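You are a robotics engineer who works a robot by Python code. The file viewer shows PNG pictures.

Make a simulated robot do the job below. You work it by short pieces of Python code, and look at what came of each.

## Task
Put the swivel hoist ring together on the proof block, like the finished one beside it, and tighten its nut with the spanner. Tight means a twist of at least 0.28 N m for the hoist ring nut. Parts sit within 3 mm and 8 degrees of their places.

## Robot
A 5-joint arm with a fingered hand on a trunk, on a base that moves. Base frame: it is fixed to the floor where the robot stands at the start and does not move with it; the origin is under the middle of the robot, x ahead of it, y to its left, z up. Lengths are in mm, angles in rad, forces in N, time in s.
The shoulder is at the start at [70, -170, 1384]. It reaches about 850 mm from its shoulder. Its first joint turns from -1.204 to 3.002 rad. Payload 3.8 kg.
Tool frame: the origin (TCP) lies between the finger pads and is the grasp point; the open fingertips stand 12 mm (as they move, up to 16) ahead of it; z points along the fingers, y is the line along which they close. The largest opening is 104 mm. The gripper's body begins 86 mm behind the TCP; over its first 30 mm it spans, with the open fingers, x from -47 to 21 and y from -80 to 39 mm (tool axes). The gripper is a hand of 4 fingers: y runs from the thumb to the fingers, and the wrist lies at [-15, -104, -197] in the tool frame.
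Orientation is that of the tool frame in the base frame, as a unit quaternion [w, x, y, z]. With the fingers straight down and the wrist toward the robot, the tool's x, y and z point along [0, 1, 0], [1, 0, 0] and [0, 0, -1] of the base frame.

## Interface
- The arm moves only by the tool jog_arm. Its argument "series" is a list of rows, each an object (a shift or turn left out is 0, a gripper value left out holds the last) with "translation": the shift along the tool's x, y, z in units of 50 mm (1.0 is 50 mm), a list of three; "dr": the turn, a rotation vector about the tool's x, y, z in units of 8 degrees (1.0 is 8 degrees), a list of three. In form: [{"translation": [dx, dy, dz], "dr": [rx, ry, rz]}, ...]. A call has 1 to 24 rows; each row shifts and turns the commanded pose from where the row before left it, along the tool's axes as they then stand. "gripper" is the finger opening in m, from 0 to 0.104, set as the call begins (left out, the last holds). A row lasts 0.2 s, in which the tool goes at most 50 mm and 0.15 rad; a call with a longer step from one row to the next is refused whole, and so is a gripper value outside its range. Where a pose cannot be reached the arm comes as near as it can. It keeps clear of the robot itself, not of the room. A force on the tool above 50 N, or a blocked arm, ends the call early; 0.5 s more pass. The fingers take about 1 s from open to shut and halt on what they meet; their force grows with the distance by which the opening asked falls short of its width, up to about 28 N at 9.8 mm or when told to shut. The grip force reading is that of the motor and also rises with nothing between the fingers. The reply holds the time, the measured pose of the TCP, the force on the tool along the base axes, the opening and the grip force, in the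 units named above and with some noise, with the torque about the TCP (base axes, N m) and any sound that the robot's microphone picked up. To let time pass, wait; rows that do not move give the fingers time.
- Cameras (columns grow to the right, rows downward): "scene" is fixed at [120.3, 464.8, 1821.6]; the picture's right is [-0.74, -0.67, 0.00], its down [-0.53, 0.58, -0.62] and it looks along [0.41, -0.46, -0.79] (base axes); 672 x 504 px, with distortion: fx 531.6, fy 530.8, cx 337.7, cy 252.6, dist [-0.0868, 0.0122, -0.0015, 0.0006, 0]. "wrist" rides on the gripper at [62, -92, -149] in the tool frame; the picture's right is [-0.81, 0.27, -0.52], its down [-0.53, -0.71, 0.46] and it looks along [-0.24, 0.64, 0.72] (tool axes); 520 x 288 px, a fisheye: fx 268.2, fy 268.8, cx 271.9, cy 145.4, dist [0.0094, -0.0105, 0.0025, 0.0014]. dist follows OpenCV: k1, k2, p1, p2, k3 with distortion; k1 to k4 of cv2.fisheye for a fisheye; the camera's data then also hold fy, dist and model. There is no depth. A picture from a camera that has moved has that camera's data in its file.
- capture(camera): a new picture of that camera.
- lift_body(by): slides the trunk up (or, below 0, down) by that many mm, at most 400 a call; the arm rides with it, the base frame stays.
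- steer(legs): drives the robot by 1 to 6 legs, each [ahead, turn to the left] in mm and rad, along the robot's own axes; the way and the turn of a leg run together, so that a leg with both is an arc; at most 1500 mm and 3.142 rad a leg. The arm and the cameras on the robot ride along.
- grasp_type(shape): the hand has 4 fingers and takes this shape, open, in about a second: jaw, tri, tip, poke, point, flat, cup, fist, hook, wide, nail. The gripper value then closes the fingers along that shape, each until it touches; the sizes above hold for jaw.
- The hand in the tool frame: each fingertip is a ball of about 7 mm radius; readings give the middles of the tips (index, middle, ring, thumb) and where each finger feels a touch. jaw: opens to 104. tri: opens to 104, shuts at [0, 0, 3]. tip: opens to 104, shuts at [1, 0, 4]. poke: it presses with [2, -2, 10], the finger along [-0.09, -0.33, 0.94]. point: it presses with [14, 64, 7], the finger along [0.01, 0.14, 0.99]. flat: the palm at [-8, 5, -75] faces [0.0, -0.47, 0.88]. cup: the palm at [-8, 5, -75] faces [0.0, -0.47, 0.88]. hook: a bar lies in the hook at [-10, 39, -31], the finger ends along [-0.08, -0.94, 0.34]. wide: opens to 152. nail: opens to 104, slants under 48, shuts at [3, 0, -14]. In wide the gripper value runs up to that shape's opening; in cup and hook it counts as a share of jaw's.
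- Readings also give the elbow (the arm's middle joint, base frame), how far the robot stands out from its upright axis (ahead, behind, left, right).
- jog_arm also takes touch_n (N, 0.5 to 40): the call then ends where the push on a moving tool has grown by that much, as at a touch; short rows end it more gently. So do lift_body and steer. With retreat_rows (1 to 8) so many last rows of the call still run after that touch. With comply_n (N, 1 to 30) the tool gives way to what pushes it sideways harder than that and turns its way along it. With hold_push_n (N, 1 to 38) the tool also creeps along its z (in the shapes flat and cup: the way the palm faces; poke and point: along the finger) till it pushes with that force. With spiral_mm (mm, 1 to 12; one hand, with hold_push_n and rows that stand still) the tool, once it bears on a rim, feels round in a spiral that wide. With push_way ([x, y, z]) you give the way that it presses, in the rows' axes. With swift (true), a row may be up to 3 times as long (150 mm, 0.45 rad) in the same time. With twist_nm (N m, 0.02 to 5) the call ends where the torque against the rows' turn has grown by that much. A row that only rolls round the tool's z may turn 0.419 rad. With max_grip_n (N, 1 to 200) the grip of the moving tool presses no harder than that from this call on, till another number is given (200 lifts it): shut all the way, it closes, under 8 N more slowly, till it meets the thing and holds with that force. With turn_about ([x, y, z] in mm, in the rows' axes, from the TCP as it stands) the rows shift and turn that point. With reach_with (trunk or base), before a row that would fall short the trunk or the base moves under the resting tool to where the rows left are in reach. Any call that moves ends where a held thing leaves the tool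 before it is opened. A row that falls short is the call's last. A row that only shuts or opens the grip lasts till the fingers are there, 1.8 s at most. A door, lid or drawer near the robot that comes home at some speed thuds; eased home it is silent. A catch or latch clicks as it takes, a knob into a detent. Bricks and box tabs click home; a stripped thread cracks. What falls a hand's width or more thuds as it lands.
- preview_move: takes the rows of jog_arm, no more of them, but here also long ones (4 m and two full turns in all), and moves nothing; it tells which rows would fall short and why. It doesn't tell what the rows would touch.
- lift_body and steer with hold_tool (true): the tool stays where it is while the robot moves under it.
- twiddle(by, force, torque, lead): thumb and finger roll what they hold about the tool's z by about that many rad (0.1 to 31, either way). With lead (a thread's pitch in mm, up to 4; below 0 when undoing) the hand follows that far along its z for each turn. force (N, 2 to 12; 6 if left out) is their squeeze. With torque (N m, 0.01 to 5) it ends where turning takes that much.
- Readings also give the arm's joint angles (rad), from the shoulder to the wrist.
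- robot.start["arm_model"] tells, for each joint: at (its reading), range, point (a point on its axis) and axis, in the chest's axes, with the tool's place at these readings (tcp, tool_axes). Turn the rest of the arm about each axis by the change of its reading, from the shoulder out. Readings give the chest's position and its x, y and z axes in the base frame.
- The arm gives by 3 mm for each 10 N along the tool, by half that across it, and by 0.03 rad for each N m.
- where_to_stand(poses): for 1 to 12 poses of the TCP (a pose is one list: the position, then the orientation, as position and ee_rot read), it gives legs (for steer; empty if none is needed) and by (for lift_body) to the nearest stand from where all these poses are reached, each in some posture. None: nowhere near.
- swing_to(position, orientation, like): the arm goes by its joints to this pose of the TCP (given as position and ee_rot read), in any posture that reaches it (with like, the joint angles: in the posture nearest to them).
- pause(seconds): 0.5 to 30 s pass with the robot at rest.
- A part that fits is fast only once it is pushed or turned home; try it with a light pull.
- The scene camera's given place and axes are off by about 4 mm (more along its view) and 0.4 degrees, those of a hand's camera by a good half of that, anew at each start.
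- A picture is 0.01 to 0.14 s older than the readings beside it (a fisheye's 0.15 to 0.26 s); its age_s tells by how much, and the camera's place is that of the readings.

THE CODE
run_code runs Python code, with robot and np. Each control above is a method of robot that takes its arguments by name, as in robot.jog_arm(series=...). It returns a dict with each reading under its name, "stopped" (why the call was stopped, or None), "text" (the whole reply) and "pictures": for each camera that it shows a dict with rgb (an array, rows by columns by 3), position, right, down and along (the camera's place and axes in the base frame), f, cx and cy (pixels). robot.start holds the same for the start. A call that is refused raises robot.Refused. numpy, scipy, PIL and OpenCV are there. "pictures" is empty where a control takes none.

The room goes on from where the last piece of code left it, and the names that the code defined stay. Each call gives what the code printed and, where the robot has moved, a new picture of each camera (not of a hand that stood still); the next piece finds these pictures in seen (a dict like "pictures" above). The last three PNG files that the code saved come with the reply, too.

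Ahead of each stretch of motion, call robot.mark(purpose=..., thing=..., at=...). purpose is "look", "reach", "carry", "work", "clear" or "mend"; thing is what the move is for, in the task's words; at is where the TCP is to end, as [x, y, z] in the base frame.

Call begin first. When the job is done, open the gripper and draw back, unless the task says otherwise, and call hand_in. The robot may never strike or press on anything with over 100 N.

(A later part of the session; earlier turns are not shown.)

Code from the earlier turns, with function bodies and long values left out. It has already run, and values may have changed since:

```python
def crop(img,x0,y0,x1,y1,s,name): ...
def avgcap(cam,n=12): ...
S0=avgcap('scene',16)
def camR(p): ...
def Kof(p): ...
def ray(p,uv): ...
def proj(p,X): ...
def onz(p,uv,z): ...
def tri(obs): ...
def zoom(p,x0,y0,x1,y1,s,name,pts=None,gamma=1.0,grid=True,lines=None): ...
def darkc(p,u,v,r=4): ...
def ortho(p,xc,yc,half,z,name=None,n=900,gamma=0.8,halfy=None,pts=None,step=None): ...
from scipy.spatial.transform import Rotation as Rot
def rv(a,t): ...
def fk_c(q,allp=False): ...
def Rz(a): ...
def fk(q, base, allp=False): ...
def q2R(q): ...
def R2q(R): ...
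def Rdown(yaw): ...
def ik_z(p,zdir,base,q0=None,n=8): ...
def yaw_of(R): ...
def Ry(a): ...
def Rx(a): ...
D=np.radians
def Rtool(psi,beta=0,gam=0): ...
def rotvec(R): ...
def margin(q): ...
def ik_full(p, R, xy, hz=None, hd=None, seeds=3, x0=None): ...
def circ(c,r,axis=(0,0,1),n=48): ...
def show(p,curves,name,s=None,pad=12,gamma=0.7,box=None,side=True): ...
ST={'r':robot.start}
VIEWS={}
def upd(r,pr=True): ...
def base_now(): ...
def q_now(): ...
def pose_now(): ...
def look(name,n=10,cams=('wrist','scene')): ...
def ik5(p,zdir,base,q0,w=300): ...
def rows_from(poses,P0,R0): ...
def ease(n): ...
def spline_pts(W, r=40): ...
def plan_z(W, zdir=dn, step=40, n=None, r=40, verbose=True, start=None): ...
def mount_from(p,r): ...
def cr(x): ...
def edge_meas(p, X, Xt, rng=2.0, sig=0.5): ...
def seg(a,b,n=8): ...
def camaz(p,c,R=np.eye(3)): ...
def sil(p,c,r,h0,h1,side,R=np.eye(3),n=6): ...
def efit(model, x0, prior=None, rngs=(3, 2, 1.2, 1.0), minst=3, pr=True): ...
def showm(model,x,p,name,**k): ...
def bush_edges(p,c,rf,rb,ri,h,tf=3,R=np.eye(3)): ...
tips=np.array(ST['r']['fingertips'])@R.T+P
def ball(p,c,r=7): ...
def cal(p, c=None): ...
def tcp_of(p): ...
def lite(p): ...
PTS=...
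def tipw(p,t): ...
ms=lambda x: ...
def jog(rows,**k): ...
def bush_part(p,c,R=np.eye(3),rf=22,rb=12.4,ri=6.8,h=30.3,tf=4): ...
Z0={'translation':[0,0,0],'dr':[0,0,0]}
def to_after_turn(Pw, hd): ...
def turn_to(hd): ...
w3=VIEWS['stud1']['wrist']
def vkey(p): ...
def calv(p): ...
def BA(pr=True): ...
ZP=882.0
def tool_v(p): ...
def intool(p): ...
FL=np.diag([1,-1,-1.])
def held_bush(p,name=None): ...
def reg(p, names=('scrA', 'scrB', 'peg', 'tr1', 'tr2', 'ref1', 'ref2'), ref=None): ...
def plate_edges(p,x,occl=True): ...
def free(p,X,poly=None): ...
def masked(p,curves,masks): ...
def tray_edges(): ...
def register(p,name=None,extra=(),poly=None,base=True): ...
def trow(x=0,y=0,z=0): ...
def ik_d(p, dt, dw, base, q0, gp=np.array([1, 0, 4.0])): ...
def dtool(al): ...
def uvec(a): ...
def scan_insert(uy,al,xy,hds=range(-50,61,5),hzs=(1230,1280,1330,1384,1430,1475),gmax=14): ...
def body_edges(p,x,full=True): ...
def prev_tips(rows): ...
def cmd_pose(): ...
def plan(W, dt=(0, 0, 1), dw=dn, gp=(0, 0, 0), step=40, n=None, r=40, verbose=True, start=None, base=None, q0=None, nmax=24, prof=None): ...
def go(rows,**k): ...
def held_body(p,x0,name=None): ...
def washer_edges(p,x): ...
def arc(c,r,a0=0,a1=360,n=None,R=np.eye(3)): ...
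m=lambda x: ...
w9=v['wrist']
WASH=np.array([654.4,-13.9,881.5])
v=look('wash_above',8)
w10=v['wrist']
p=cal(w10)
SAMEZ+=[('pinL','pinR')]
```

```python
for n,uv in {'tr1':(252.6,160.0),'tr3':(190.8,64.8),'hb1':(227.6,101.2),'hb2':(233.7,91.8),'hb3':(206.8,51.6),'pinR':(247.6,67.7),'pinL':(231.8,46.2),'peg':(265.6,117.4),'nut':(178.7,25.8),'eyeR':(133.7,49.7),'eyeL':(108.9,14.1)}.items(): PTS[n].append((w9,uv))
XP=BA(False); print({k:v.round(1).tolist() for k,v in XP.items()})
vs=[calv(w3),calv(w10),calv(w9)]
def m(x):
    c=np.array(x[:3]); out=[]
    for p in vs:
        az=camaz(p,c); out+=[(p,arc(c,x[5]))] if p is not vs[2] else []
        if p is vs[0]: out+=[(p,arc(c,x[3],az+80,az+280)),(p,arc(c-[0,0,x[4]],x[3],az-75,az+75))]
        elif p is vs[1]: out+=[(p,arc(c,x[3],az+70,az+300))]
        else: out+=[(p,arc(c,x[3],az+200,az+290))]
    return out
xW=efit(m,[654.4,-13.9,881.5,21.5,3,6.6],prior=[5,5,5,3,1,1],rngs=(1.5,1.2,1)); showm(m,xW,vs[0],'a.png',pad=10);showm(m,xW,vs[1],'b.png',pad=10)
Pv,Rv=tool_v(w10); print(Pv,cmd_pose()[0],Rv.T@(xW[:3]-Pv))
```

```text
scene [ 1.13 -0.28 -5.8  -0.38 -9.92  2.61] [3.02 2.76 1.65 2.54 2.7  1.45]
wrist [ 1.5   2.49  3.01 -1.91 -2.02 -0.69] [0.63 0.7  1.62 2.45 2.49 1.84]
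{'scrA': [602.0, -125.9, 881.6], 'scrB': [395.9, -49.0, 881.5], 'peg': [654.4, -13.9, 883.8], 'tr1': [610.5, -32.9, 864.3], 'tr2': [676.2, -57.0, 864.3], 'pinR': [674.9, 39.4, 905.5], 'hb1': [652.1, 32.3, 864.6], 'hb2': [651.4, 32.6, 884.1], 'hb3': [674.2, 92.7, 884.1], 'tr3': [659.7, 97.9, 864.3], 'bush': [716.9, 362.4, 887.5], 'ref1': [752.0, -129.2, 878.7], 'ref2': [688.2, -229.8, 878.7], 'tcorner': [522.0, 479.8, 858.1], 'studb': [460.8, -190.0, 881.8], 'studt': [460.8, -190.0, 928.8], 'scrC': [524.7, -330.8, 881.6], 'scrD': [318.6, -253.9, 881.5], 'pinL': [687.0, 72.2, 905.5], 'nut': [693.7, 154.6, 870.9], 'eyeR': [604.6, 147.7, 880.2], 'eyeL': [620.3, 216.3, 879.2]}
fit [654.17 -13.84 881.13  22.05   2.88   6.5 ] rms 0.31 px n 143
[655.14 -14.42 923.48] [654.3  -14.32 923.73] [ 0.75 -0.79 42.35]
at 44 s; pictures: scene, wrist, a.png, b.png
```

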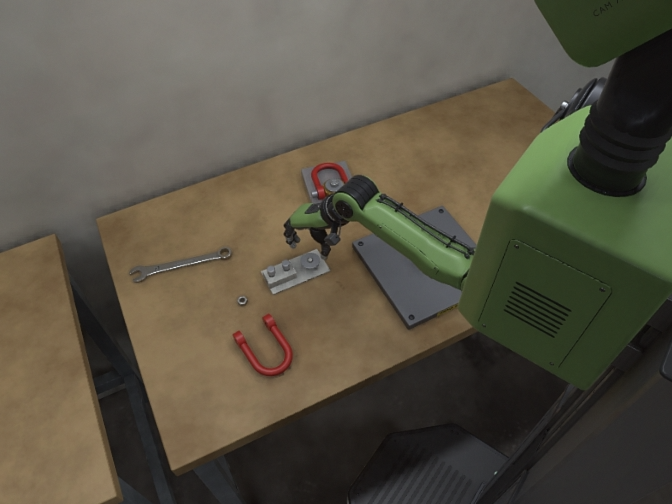

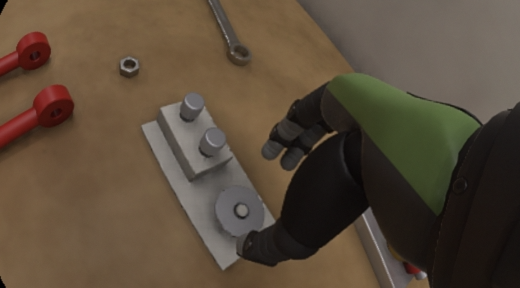

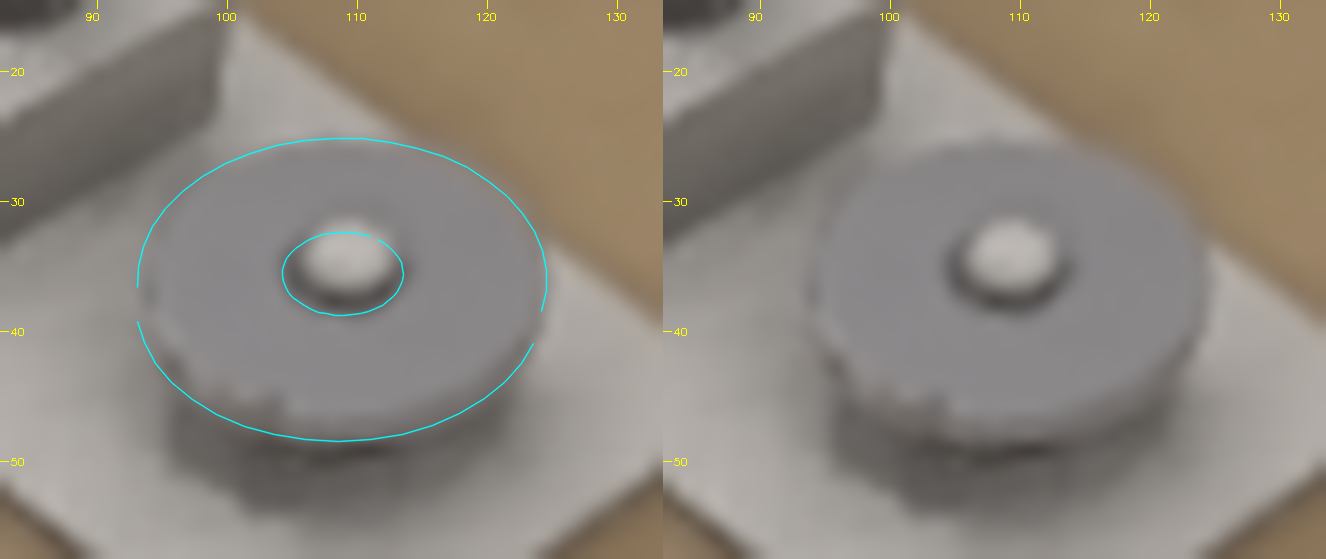

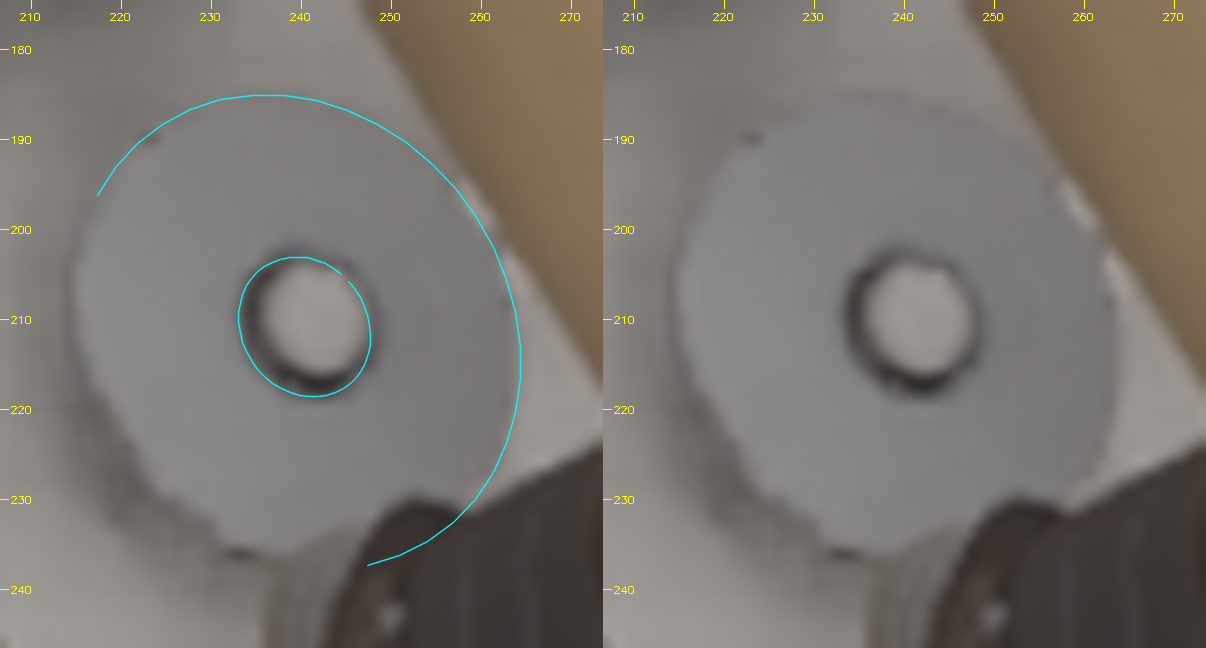

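```python
WASH=np.array([654.2,-13.9,881.2])
go(plan([WASH+[-0.3,0,2.4]],step=16))
jog([Z0],gripper=0.0,max_grip_n=10)
v=look('wash_grip',8); p=intool(v['wrist'])
show(p,[circ([0,0,2.4],21.8),circ([0,0,2.4],6.6)],'a.png',pad=14,gamma=0.6)
```

```text
rows 4 max step 13.2 mm 0.003 rad ik err 0.00 end q [ 0.09 -0.06  1.54 -0.99 -0.11] margin 0.33 yaw 11.4
t 45.4 P [653.7 -14.4 882.8] yaw 11.6 z [-0. -0. -1.] F [-0.1  0.1 -0.2] T [-0.01 -0.01  0.  ] w 60.1 gf 0.0 stop None
   q [ 0.09 -0.06  1.54 -0.99 -0.11] chest [ 126.6   50.2 1428.4] hd 6.2 tips [[8.6, 36.0, 4.0], [-7.7, 37.4, 3.8], [-24.8, -7.1, -56.0], [-0.2, -38.3, 3.3]]
   >> joints allow a turn about the tool's z of: [0.0, 0.0]
t 47.1 P [654.  -14.  882.7] yaw 11.6 z [-0. -0. -1.] F [ 0.2  0.3 -1.2] T [ 0.01 -0.03  0.02] w 37.0 gf 10.2 stop None
   q [ 0.09 -0.07  1.54 -0.99 -0.11] chest [ 126.7   50.  1428.4] hd 6.2 tips [[8.3, 23.5, 3.7], [-8.0, 25.5, 3.5], [-24.7, -7.0, -59.6], [0.1, -26.6, 3.1]]
   >> mean force: [0.53, -0.05, 0.02]
   >> touch: [[6.9, 19.4, 3.9], [-7.9, 19.8, 4.1], -, [0.6, -21.3, 3.0]]
   >> joints allow a turn about the tool's z of: [0.0, 0.0]
at 47 s; pictures: scene, wrist, a.png
```

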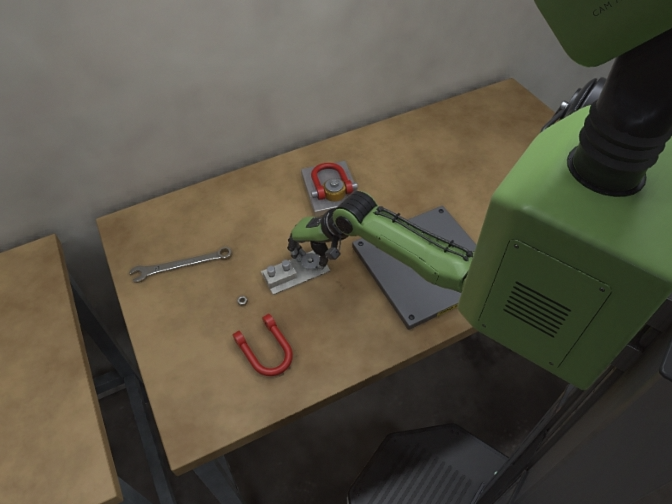

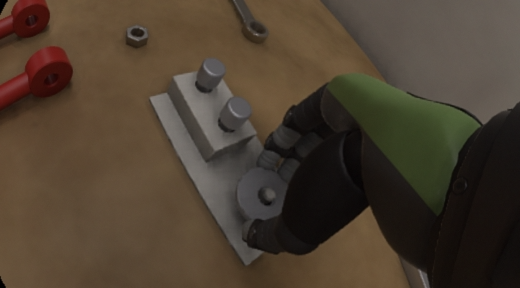

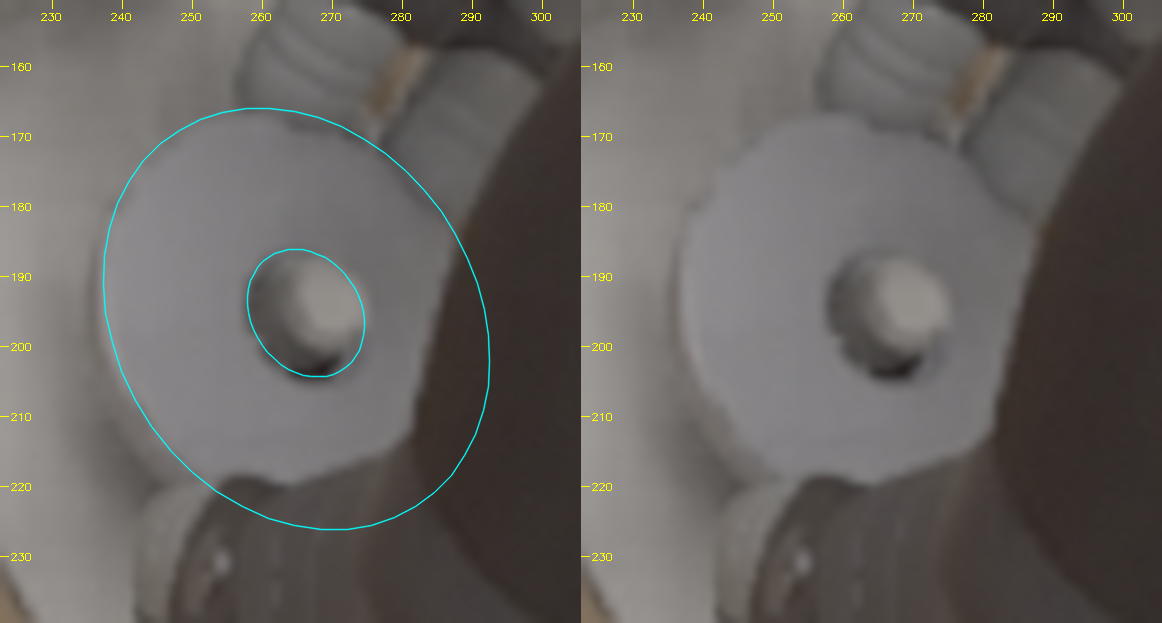

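```python
STUD=XP['studb'].copy()
robot.mark(purpose='carry',thing='washer',at=[460.8,-190,920])
P,R=pose_now()
go(plan([np.r_[P[:2],925],np.r_[STUD[:2]+[35,35],956],np.r_[STUD[:2],955],np.r_[STUD[:2],939]],step=34,r=25))
upd(robot.pause(seconds=0.5),False)
v=look('wash_over',8); w11=v['wrist']; q=register(w11); Pv,Rv=tool_v(w11); print(Pv)
p=intool(w11); st=Rv.T@(XP['studt']-Pv); print('stud top in tool',st)
show(p,[circ([0,0,2.4],21.8),circ([0,0,2.4],6.6),circ(st,5)],'a.png',pad=28,gamma=0.6)
```

```text
rows 13 max step 31.3 mm 0.057 rad ik err 0.00 end q [-0.59  0.48  2.22 -1.05  0.69] margin 0.24 yaw -11.1
t 50.2 P [ 460.3 -189.9  940. ] yaw -11.1 z [-0. -0. -1.] F [ 0.2  0.3 -0.7] T [-0.02  0.03 -0.02] w 36.5 gf 9.9 stop None
   q [-0.59  0.48  2.23 -1.06  0.69] chest [ 126.7   50.1 1428.4] hd 6.2 tips [[8.3, 23.5, 3.7], [-9.6, 24.2, 3.9], [-24.2, -4.0, -64.7], [0.1, -26.6, 3.1]]
   >> touch: [[7.7, 20.5, 4.1], [-8.4, 19.4, 4.0], -, [-0.3, -22.4, 3.6]]
   >> joints allow a turn about the tool's z of: [0.0, 0.0]
fit [ 0.29 -0.04 -0.41 -0.08  0.5  -0.61] rms 0.29 px n 95
[ 460.78 -189.05  939.97]
stud top in tool [-0.91  0.23 11.22]
at 51 s; pictures: scene, wrist, a.png
```

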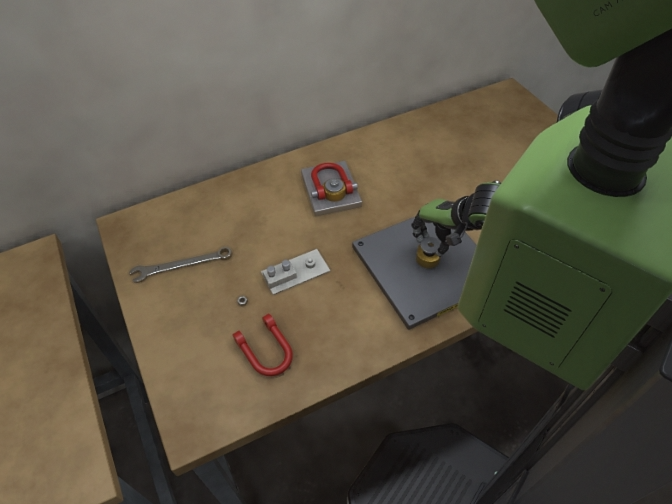

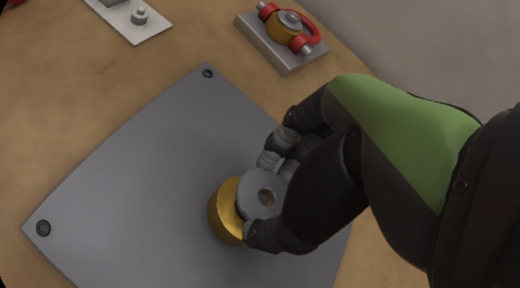

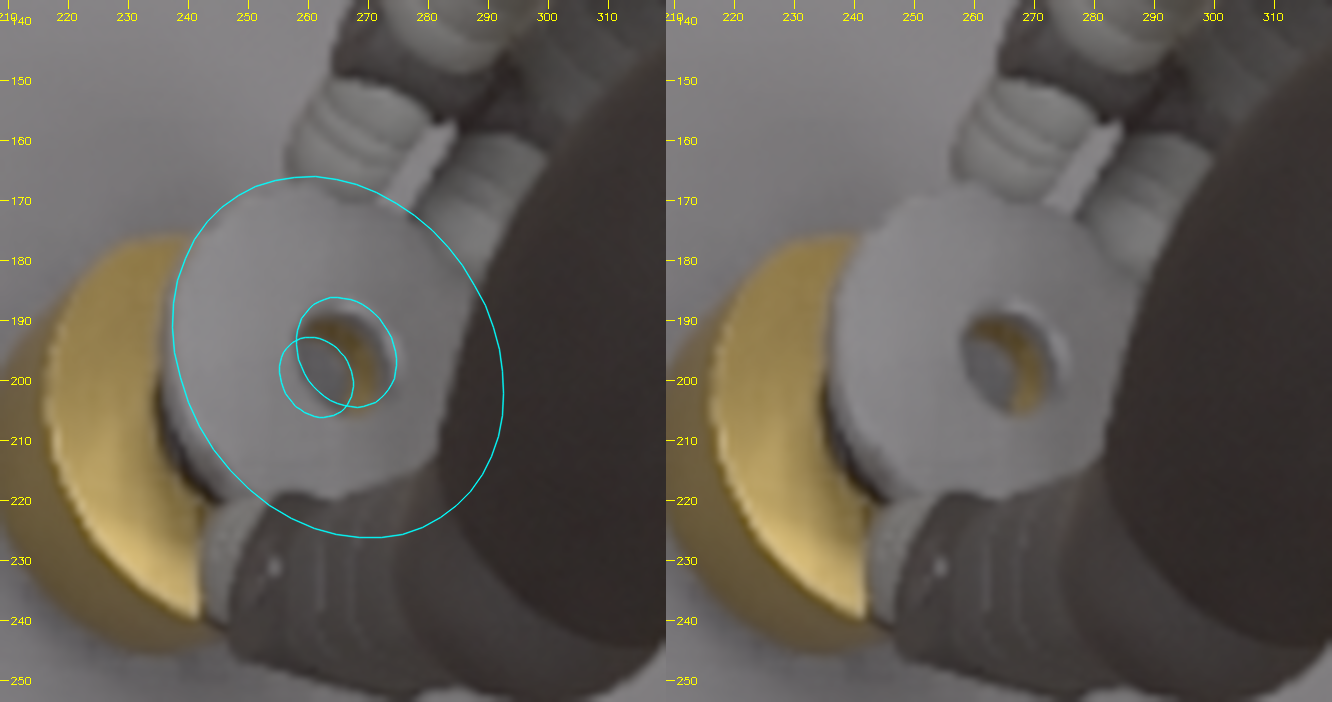

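```python
Pc,Rc=cmd_pose(); T=Pc+Rc@[-0.3,0.7,0]; print(Pc)
go(plan([T+[0,0,-2],T+[0,0,-20]],step=6,r=2,start=(Pc,Rc)),touch_n=2.5)
v=look('wash_down',8); w12=v['wrist']; p=intool(w12)
show(p,[circ([0,0,2.4],21.8),circ([0,0,2.4],6.6)],'a.png',pad=24,gamma=0.6)
```

```text
[ 460.95 -189.84  939.2 ]
rows 5 max step 5.2 mm 0.005 rad ik err 0.00 end q [-0.58  0.45  2.15 -0.98  0.65] margin 0.30 yaw -10.1
t 52.3 P [ 462.9 -191.2  923. ] yaw -10.1 z [-0. -0. -1.] F [1.  0.3 0.7] T [ 0.   -0.01 -0.01] w 36.5 gf 10.1 stop stopped in row 5: the force on the tool changed by as much as was asked; the commanded pose now lies on the row's line, as far along as the tool got
   q [-0.58  0.45  2.16 -1.    0.65] chest [ 126.4   50.  1428.4] hd 6.2 tips [[8.3, 23.5, 3.7], [-9.6, 24.2, 3.9], [-24.2, -4.0, -64.7], [0.1, -28.8, 2.6]]
   >> touch: [[6.8, 19.6, 5.0], [-8.4, 21.0, 3.7], -, [-0.4, -22.1, 3.4]]
   >> joints allow a turn about the tool's z of: [0.0, 0.0]
   >> stopped in row 5: the force on the tool changed by as much as was asked; the commanded pose now lies on the row's line, as far along as the tool got
at 52 s; pictures: scene, wrist, a.png
```

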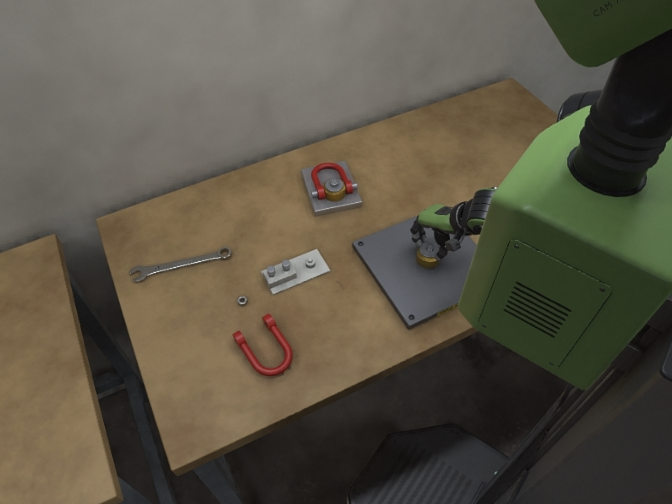

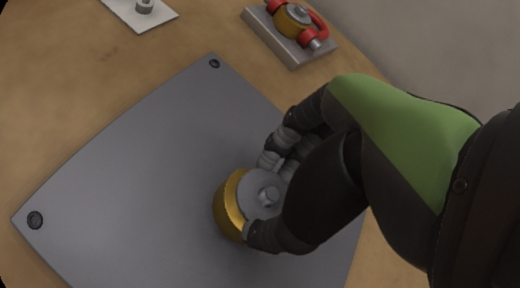

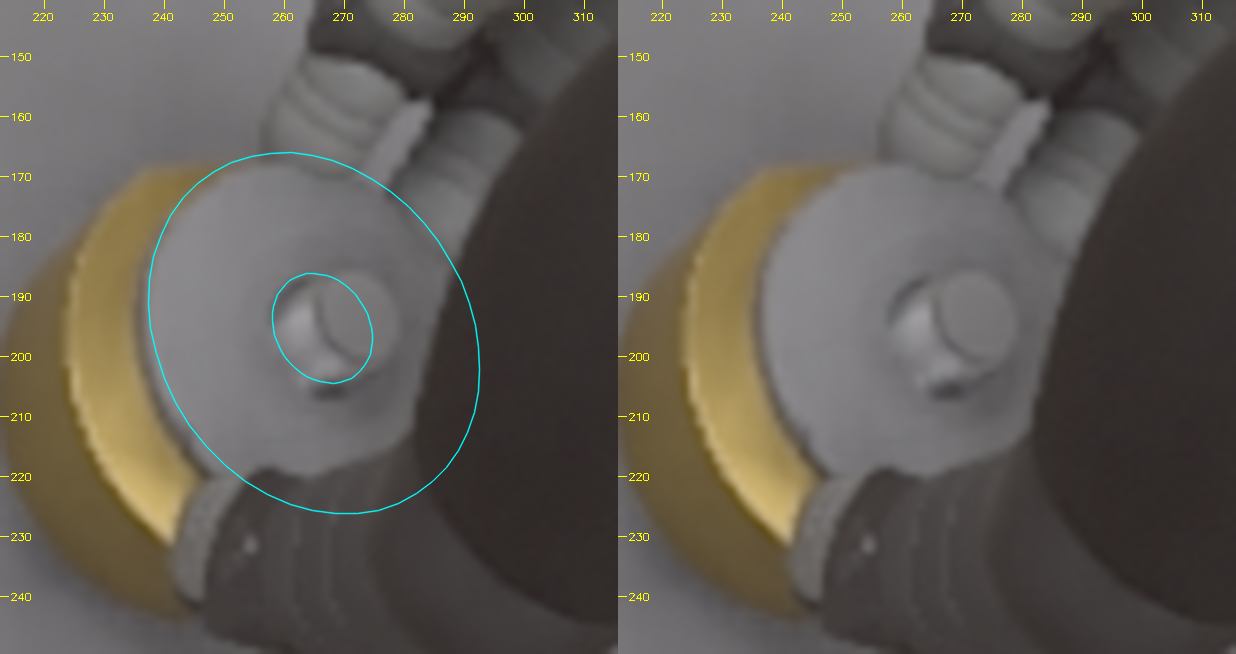

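```python
robot.mark(purpose='clear',thing='washer',at=[461,-190,958])
jog([Z0],gripper=0.054)
P,R=pose_now()
go(plan([np.r_[P[:2],958]],step=20))
v=look('wash_done',8); w13=v['wrist']; q=register(w13)
c=np.r_[STUD[:2],ZP]
show(q,[circ(c+[0,0,33.5],21.7),circ(c+[0,0,47],5),circ(c+[0,0,29],27.8)],'a.png',pad=14,gamma=0.7)
def hexv(c,af,a,R=np.eye(3)): return [np.array(c)+af/np.sqrt(3)*(np.cos(D(a+30+60*k))*R[:,0]+np.sin(D(a+30+60*k))*R[:,1]) for k in range(6)]
def nut_edges(p,c,af,h,a,az0,R=np.eye(3),ri=5.0,hole=True):
    # c: bottom centre, a: direction of one flat's normal; az0 fixes which faces count as seen
    top=hexv(c+h*R[:,2],af,a,R); bot=hexv(c,af,a,R); out=[]
    for k in range(6):
        n=az0[1]+60*(k+1); f=lambda u,v:seg(u*.8+v*.2,u*.2+v*.8,5); cs=np.cos(D(n-az0[0]))
        if cs>0.15: out.append((p,f(bot[k],bot[(k+1)%6])))
        if abs(cs)>0.15 or True: out.append((p,f(top[k],top[(k+1)%6])))
    if hole: out.append((p,arc(c+h*R[:,2],ri,n=16,R=R)))
    return out
vs=[calv(w10),register(VIEWS['wash_grip']['wrist'])]
best=None
for a0 in (0,15,30,45):
    m=lambda x:sum([nut_edges(p,np.array([x[0],x[1],x[5]]),x[2],x[3],x[4],(camaz(p,XP['nut']),a0),ri=x[6]) for p in vs],[])
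    x=efit(m,[693.7,154.6,17,9,a0,861.5,5.3],prior=[3,3,2,2,30,1,1],rngs=(2,1.5,1))
```

```text
t 53.7 P [ 462.8 -191.   922.8] yaw -10.3 z [-0. -0. -1.] F [0.5 0.4 0.1] T [-0.01  0.   -0.04] w 54.0 gf 0.1 stop None
   q [-0.58  0.45  2.16 -1.    0.65] chest [ 126.5   50.  1428.4] hd 6.2 tips [[8.4, 34.3, 5.0], [-8.2, 33.8, 3.5], [-24.6, -6.5, -56.1], [0.5, -34.7, 3.7]]
   >> mean force: [-0.06, 0.09, 0.36]
   >> joints allow a turn about the tool's z of: [0.0, 0.0]
rows 3 max step 15.4 mm 0.021 rad ik err 0.00 end q [-0.58  0.51  2.29 -1.13  0.75] margin 0.23 yaw -13.0
t 54.7 P [ 462.8 -190.2  958.3] yaw -12.9 z [-0. -0. -1.] F [-0.3  0.4 -0.5] T [-0.01 -0.01  0.  ] w 54.3 gf 0.1 stop None
   q [-0.58  0.51  2.28 -1.14  0.74] chest [ 126.5   50.  1428.4] hd 6.2 tips [[8.4, 34.3, 5.0], [-8.9, 34.5, 3.9], [-24.6, -6.5, -56.1], [0.5, -34.7, 3.7]]
   >> joints allow a turn about the tool's z of: [0.0, 0.0]
fit [-0.31  0.45  0.96 -1.32 -0.09 -0.54] rms 0.29 px n 103
fit [-0.04 -1.39 -0.16  0.22 -0.05  0.29] rms 0.30 px n 31
fit [693.   154.25  17.2    9.06  14.58 861.78   5.86] rms 0.48 px n 85
fit [692.68 153.88  17.71   9.14  25.12 862.8    6.05] rms 0.48 px n 96
fit [690.82 152.31  17.9    9.23  25.62 865.42   6.01] rms 0.45 px n 124
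fit [691.35 152.8   18.     9.26  26.66 864.66   6.05] rms 0.40 px n 117
at 55 s; pictures: scene, wrist, a.png
```

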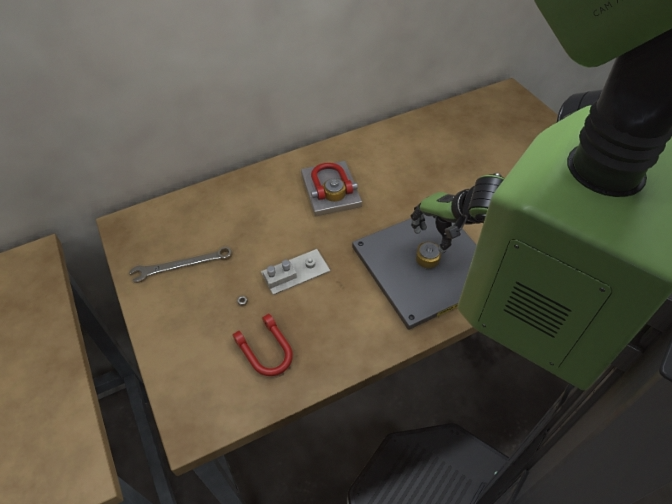

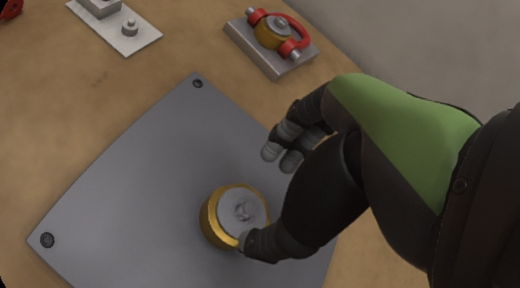

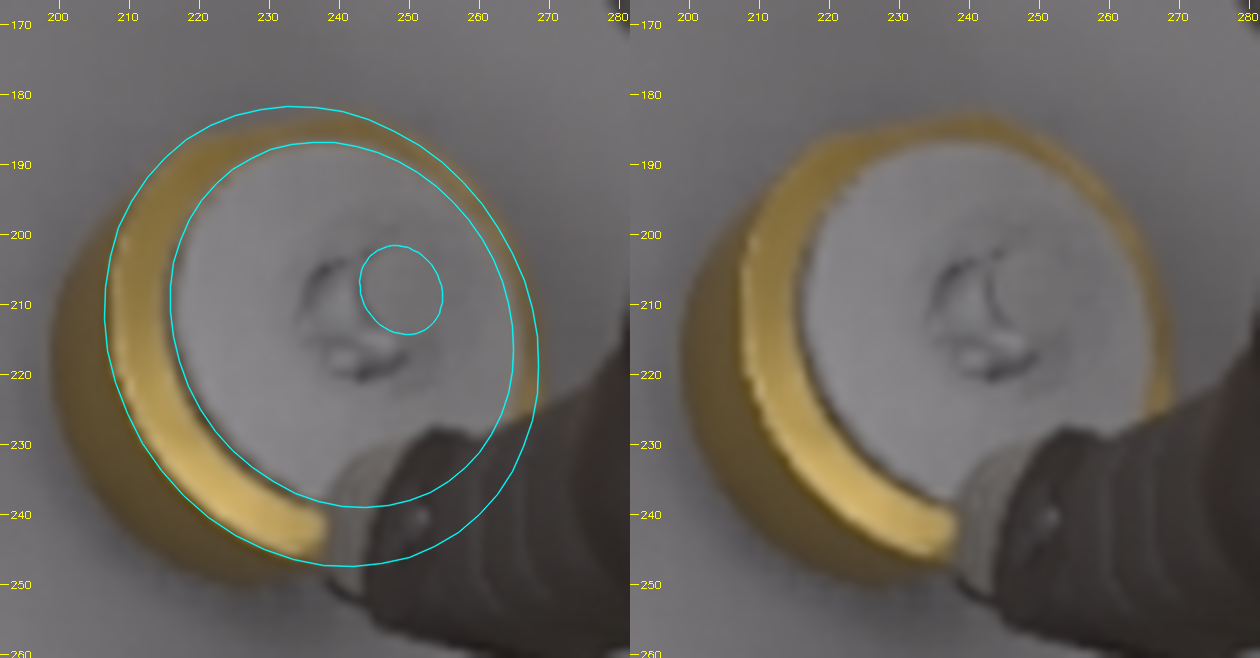

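```python
NUT=np.array([693.5,154.4,861.])
robot.mark(purpose='reach',thing='nut',at=[693.5,154.4,861])
upd(robot.grasp_type(shape='nail'))
go(plan([NUT+[-30,-35,95],NUT+[0,0,75],NUT+[0,0,35]],step=38,r=40),gripper=0.029)
upd(robot.pause(seconds=0.5),False)
v=look('nut_above',8); w14=v['wrist']; p=cal(w14)
P,R=tcp_of(w14); tips=np.array(ST['r']['fingertips'])@R.T+P
show(p,[np.array(hexv(NUT+[0,0,9.2],18,26.6)*2)[:7],np.array(hexv(NUT,18,26.6)*2)[:7],ball(p,tips[0]),ball(p,tips[3])],'a.png',pad=20,gamma=0.6)
zoom(v['scene'],200,250,290,320,10,'b.png',gamma=0.7)
```

```text
t 55.6 P [ 462.9 -190.2  958. ] yaw -12.9 z [-0. -0. -1.] F [-0.4  0.1  0.8] T [ 0.01  0.02 -0.03] w 96.8 gf 0.0 stop None
   q [-0.58  0.51  2.28 -1.13  0.74] chest [ 126.5   50.  1428.4] hd 6.2 tips [[1.0, 58.3, 1.5], [-9.3, -4.3, -43.5], [-24.6, -6.5, -56.1], [0.2, -58.3, 1.4]]
rows 17 max step 35.2 mm 0.090 rad ik err 0.00 end q [ 0.37 -0.31  1.13 -0.93 -0.49] margin 0.08 yaw 35.7
NOT MOVED: would fall short: row 10, 11, 12, 13, 14 (row 10: the arm would meet the robot's body; short by 31.0 mm and 0.07 rad; no clear posture reaches the last pose from here; it does with the base -100.0 mm ahead and 0.0 to the left and the trunk moved by -150.0; with reach_with the robot looks for a place from which the rows are in reach)
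fingertips at the last pose, as now bent (base frame): [[740.0, 189.0, 894.0], [695.0, 146.0, 943.0], [703.0, 130.0, 952.0], [646.0, 120.0, 894.0]]
Traceback (most recent call last):
  File "code53", line 5, in <module>
    go(plan([NUT+[-30,-35,95],NUT+[0,0,75],NUT+[0,0,35]],step=38,r=40),gripper=0.029)
    ~~^^^^^^^^^^^^^^^^^^^^^^^^^^^^^^^^^^^^^^^^^^^^^^^^^^^^^^^^^^^^^^^^^^^^^^^^^^^^^^^
  File "code36", line 23, in go
    if not t.startswith('every row'): print('NOT MOVED:',t); raise RuntimeError('preview')
                                                             ^^^^^^^^^^^^^^^^^^^^^^^^^^^^^
RuntimeError: preview
at 56 s; pictures: scene, wrist
```

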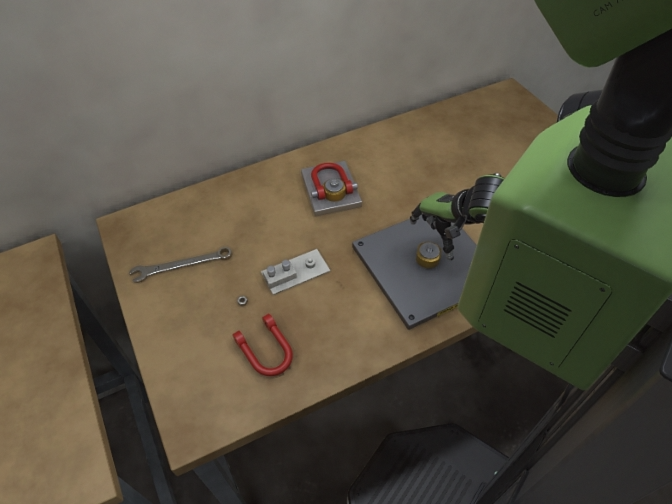

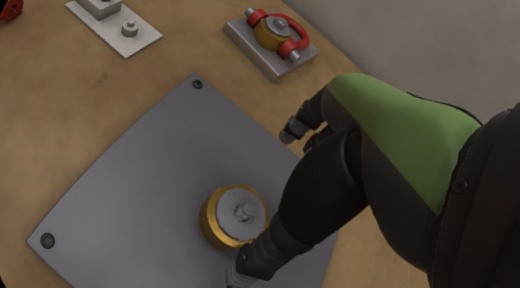

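```python
turn_to(D(23))
go(plan([NUT+[-15,-10,85],NUT+[0,0,65],NUT+[0,0,35]],step=38,r=40),gripper=0.029)
upd(robot.pause(seconds=0.5),False)
v=look('nut_above',8); w14=v['wrist']; p=cal(w14)
P,R=tcp_of(w14); tips=np.array(ST['r']['fingertips'])@R.T+P
show(p,[np.array(hexv(NUT+[0,0,9.2],18,26.6)*2)[:7],np.array(hexv(NUT,18,26.6)*2)[:7],ball(p,tips[0]),ball(p,tips[3])],'a.png',pad=20,gamma=0.6)
zoom(v['scene'],200,250,290,320,10,'b.png',gamma=0.7)
```

```text
t 59.4 P [516.7 -85.4 957. ] yaw 3.4 z [-0. -0. -1.] F [0.  1.2 0.5] T [ 0.01 -0.01 -0.05] w 92.2 gf 0.1 stop None
   q [-0.58  0.51  2.28 -1.13  0.74] chest [ 126.2   49.5 1428.4] hd 22.6 tips [[1.0, 58.3, 1.5], [-8.7, -3.7, -47.4], [-24.6, -6.5, -56.1], [0.2, -58.3, 1.4]]
rows 12 max step 36.7 mm 0.064 rad ik err 0.00 end q [ 0.23 -0.06  1.4  -0.99 -0.09] margin 0.24 yaw 27.6
t 62.6 P [694.1 153.8 896.3] yaw 27.5 z [-0. -0. -1.] F [ 0.3 -0.4  0.1] T [ 0.03 -0.01  0.02] w 29.2 gf 0.1 stop None
   q [ 0.24 -0.06  1.39 -0.99 -0.09] chest [ 126.6   50.2 1428.4] hd 22.6 tips [[2.1, 21.1, -13.6], [-8.7, -3.7, -47.4], [-25.7, -6.8, -54.5], [2.2, -22.7, -15.4]]
   >> joints allow a turn about the tool's z of: [0.0, 0.0]
at 63 s; pictures: scene, wrist, a.png, b.png
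```

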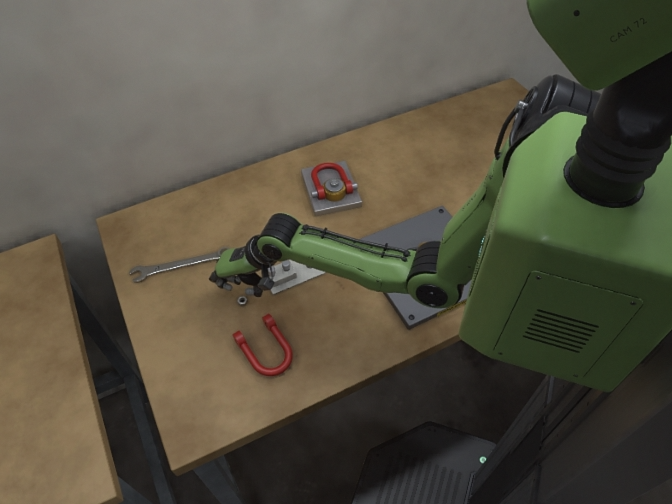

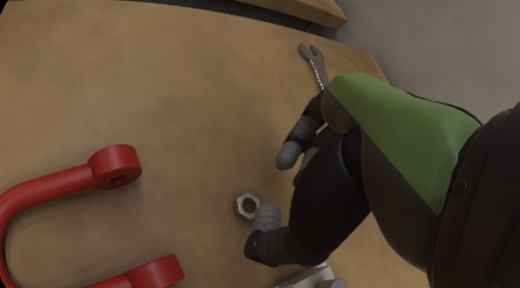

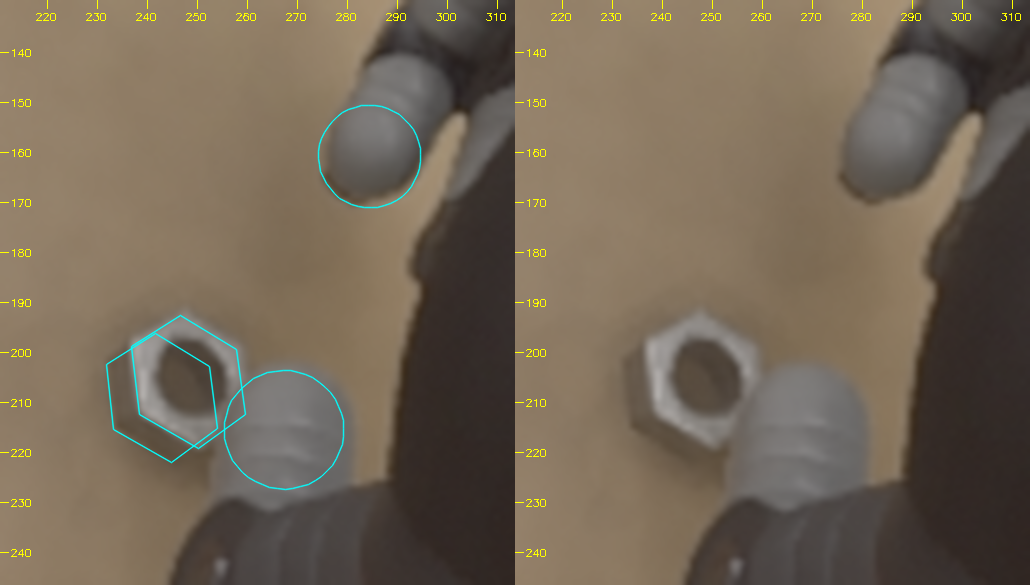

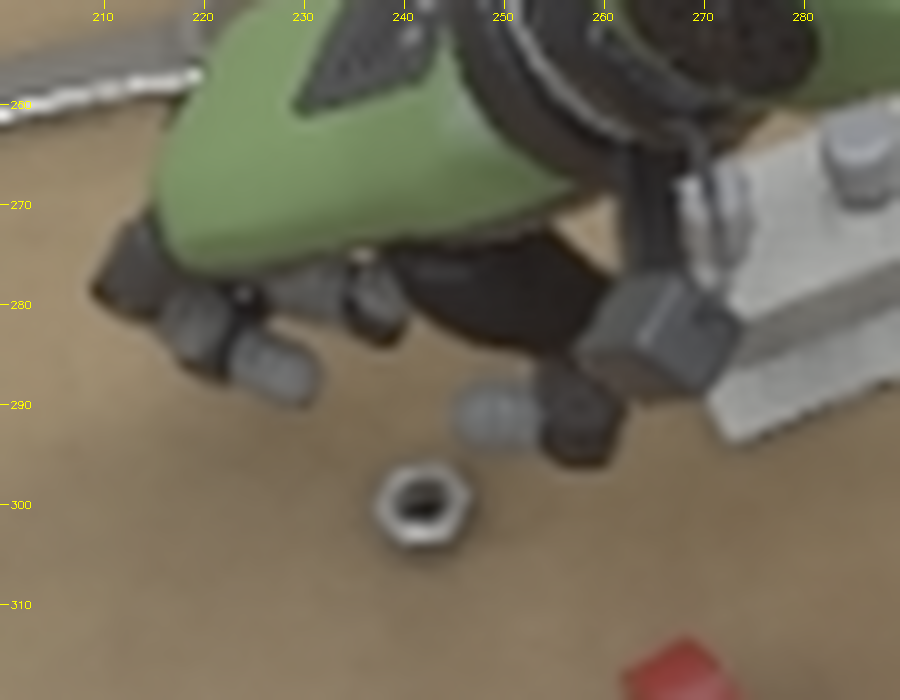

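```python
p=cal(w14)
m=lambda x:[e for e in nut_edges(p,np.array([x[0],x[1],861.]),18,9.2,x[2],(camaz(p,NUT),26.6),ri=5.9)]
x=efit(m,[693.5,154.4,26.6],prior=[3,3,10],rngs=(1.5,1,1)); P,R=tcp_of(w14); print(P,R.T@(np.r_[x[:2],861]-P))
Pc,Rc=cmd_pose(); print(Pc)
tgt=np.r_[x[:2]+(Pc-P)[:2]*0.5,861]; GN=np.array([2.2,-0.7,-14.5])
go(plan([tgt+[0,0,22],tgt+[0,0,12]],gp=GN,step=16,r=5,start=(Pc,Rc)))
go(plan([tgt+[0,0,3]],gp=GN,step=3),touch_n=3)
v=look('nut_at',8); w15=v['wrist']; p=cal(w15)
P,R=tcp_of(w15); tips=np.array(ST['r']['fingertips'])@R.T+P
show(p,[np.array(hexv(NUT+[0,0,9.2],18,26.6)*2)[:7],ball(p,tips[0]),ball(p,tips[3])],'a.png',pad=20,gamma=0.6)
```

```text
fit [693.78 154.62  26.6 ] rms 0.35 px n 57
[695.65 153.94 896.29] [ 1.55 -1.31 35.28]
[694.14 154.54 896.27]
rows 4 max step 12.4 mm 0.004 rad ik err 0.00 end q [ 0.24 -0.05  1.25 -0.85 -0.08] margin 0.35 yaw 27.1
t 64.2 P [695.1 154.2 858.5] yaw 27.1 z [ 0.  0. -1.] F [-0.8  0.5  0.7] T [0. 0. 0.] w 29.2 gf 0.0 stop None
   q [ 0.25 -0.05  1.24 -0.85 -0.08] chest [ 126.8   50.2 1428.4] hd 22.6 tips [[2.1, 21.1, -13.6], [-8.7, -3.7, -47.4], [-25.7, -6.8, -54.5], [2.2, -22.7, -15.4]]
   >> joints allow a turn about the tool's z of: [0.0, 0.0]
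rows 5 max step 2.4 mm 0.000 rad ik err 0.00 end q [ 0.25 -0.05  1.21 -0.82 -0.08] margin 0.35 yaw 27.0
t 65.9 P [694.5 153.6 853.6] yaw 27.1 z [ 0.  0. -1.] F [0.3 0.3 1.4] T [ 0.02 -0.03  0.02] w 28.8 gf 0.2 stop stopped in row 5: the force on the tool changed by as much as was asked; the commanded pose now lies on the row's line, as far along as the tool got
   q [ 0.25 -0.05  1.22 -0.83 -0.08] chest [ 126.3   50.1 1428.4] hd 22.6 tips [[2.1, 21.1, -13.6], [-8.7, -3.7, -47.4], [-25.7, -6.8, -54.5], [2.2, -22.7, -15.4]]
   >> touch: [[5.9, 18.2, -7.1], -, -, -]
   >> joints allow a turn about the tool's z of: [0.0, 0.0]
   >> stopped in row 5: the force on the tool changed by as much as was asked; the commanded pose now lies on the row's line, as far along as the tool got
at 66 s; pictures: scene, wrist, a.png
```

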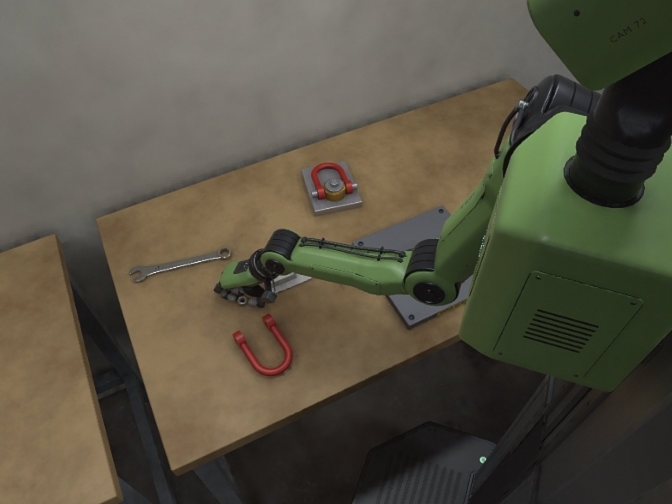

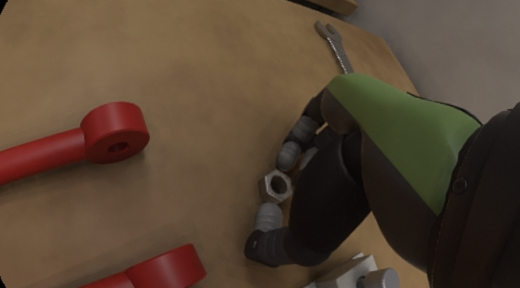

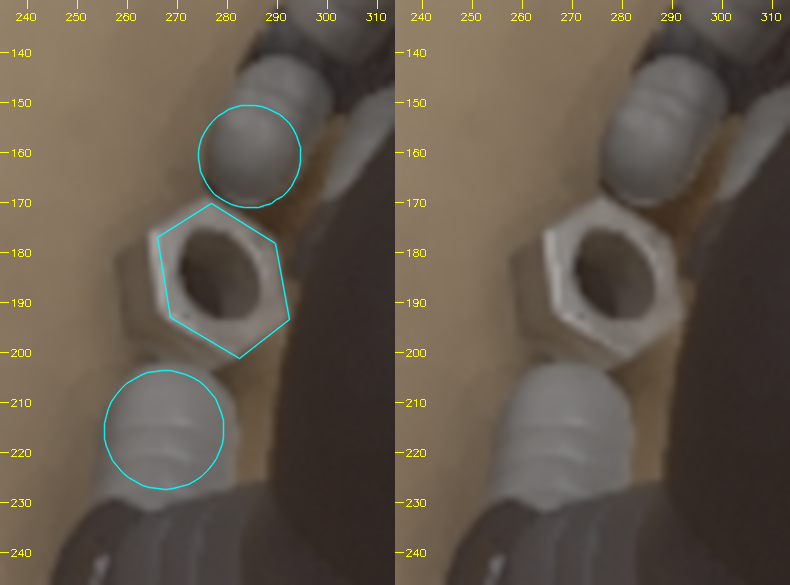

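```python
jog([Z0],gripper=0.0,max_grip_n=6,hold_push_n=3)
robot.mark(purpose='carry',thing='nut',at=[461,-190,922])
P,R=pose_now()
go(plan([P+[0,0,32]],step=8))
v=look('nut_lift',8); w16=v['wrist']; p=intool(w16)
def held_nut(p,x0,name=None,prior=(3,3,1.5,15,8,8)):
    q=intool(p); az0=camaz(q,np.array(x0[:3]),FL)
    def m(x):
        R=Rot.from_rotvec([x[4]/100,x[5]/100,0]).as_matrix()@FL
        return nut_edges(q,np.array(x[:3]),18,9.3,x[3],(az0,x0[3]),R=R,ri=5.9)
    x=efit(m,x0,prior=list(prior),rngs=(2.5,1.5,1.2))
    if name: showm(m,x,q,name,pad=22,gamma=0.6)
    return x
print(held_nut(w15,[2.5,0,-7.1,30,0,0])); xn=held_nut(w16,[2.5,0,-7.1,30,0,0],'a.png')
```

```text
t 67.4 P [693.  153.5 853.8] yaw 27.1 z [ 0.  0. -1.] F [-0.3 -0.1  2.8] T [ 0.   -0.04  0.01] w 14.4 gf 5.7 stop None
   q [ 0.25 -0.05  1.22 -0.83 -0.08] chest [ 126.3   49.9 1428.4] hd 22.6 tips [[3.2, 13.9, -14.1], [-8.8, -4.3, -52.3], [-24.9, -6.6, -59.9], [3.0, -16.3, -14.9]]
   >> touch: [[2.2, 10.5, -11.1], -, -, [1.8, -10.6, -13.8]]
   >> joints allow a turn about the tool's z of: [0.0, 0.0]
rows 6 max step 7.3 mm 0.002 rad ik err 0.00 end q [ 0.23 -0.06  1.37 -0.95 -0.09] margin 0.35 yaw 27.4
t 69.1 P [692.  154.2 885. ] yaw 27.6 z [-0. -0. -1.] F [-0.6  0.9 -0.5] T [ 0.    0.01 -0.01] w 14.3 gf 6.0 stop None
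   q [ 0.23 -0.05  1.37 -0.96 -0.09] chest [ 126.7   50.1 1428.4] hd 22.6 tips [[3.2, 13.9, -14.1], [-9.2, -2.4, -58.7], [-24.8, -4.1, -66.2], [3.0, -16.3, -14.9]]
   >> touch: [[1.9, 8.5, -11.9], -, -, [2.7, -10.0, -12.7]]
   >> joints allow a turn about the tool's z of: [0.0, 0.0]
fit [  3.63  -2.6  -10.95  30.49  -5.23  -1.69] rms 0.46 px n 59
[  3.63  -2.6  -10.95  30.49  -5.23  -1.69]
fit [  2.94  -3.39 -10.3   30.65  -0.19  -5.17] rms 0.53 px n 48
at 69 s; pictures: scene, wrist, a.png
```

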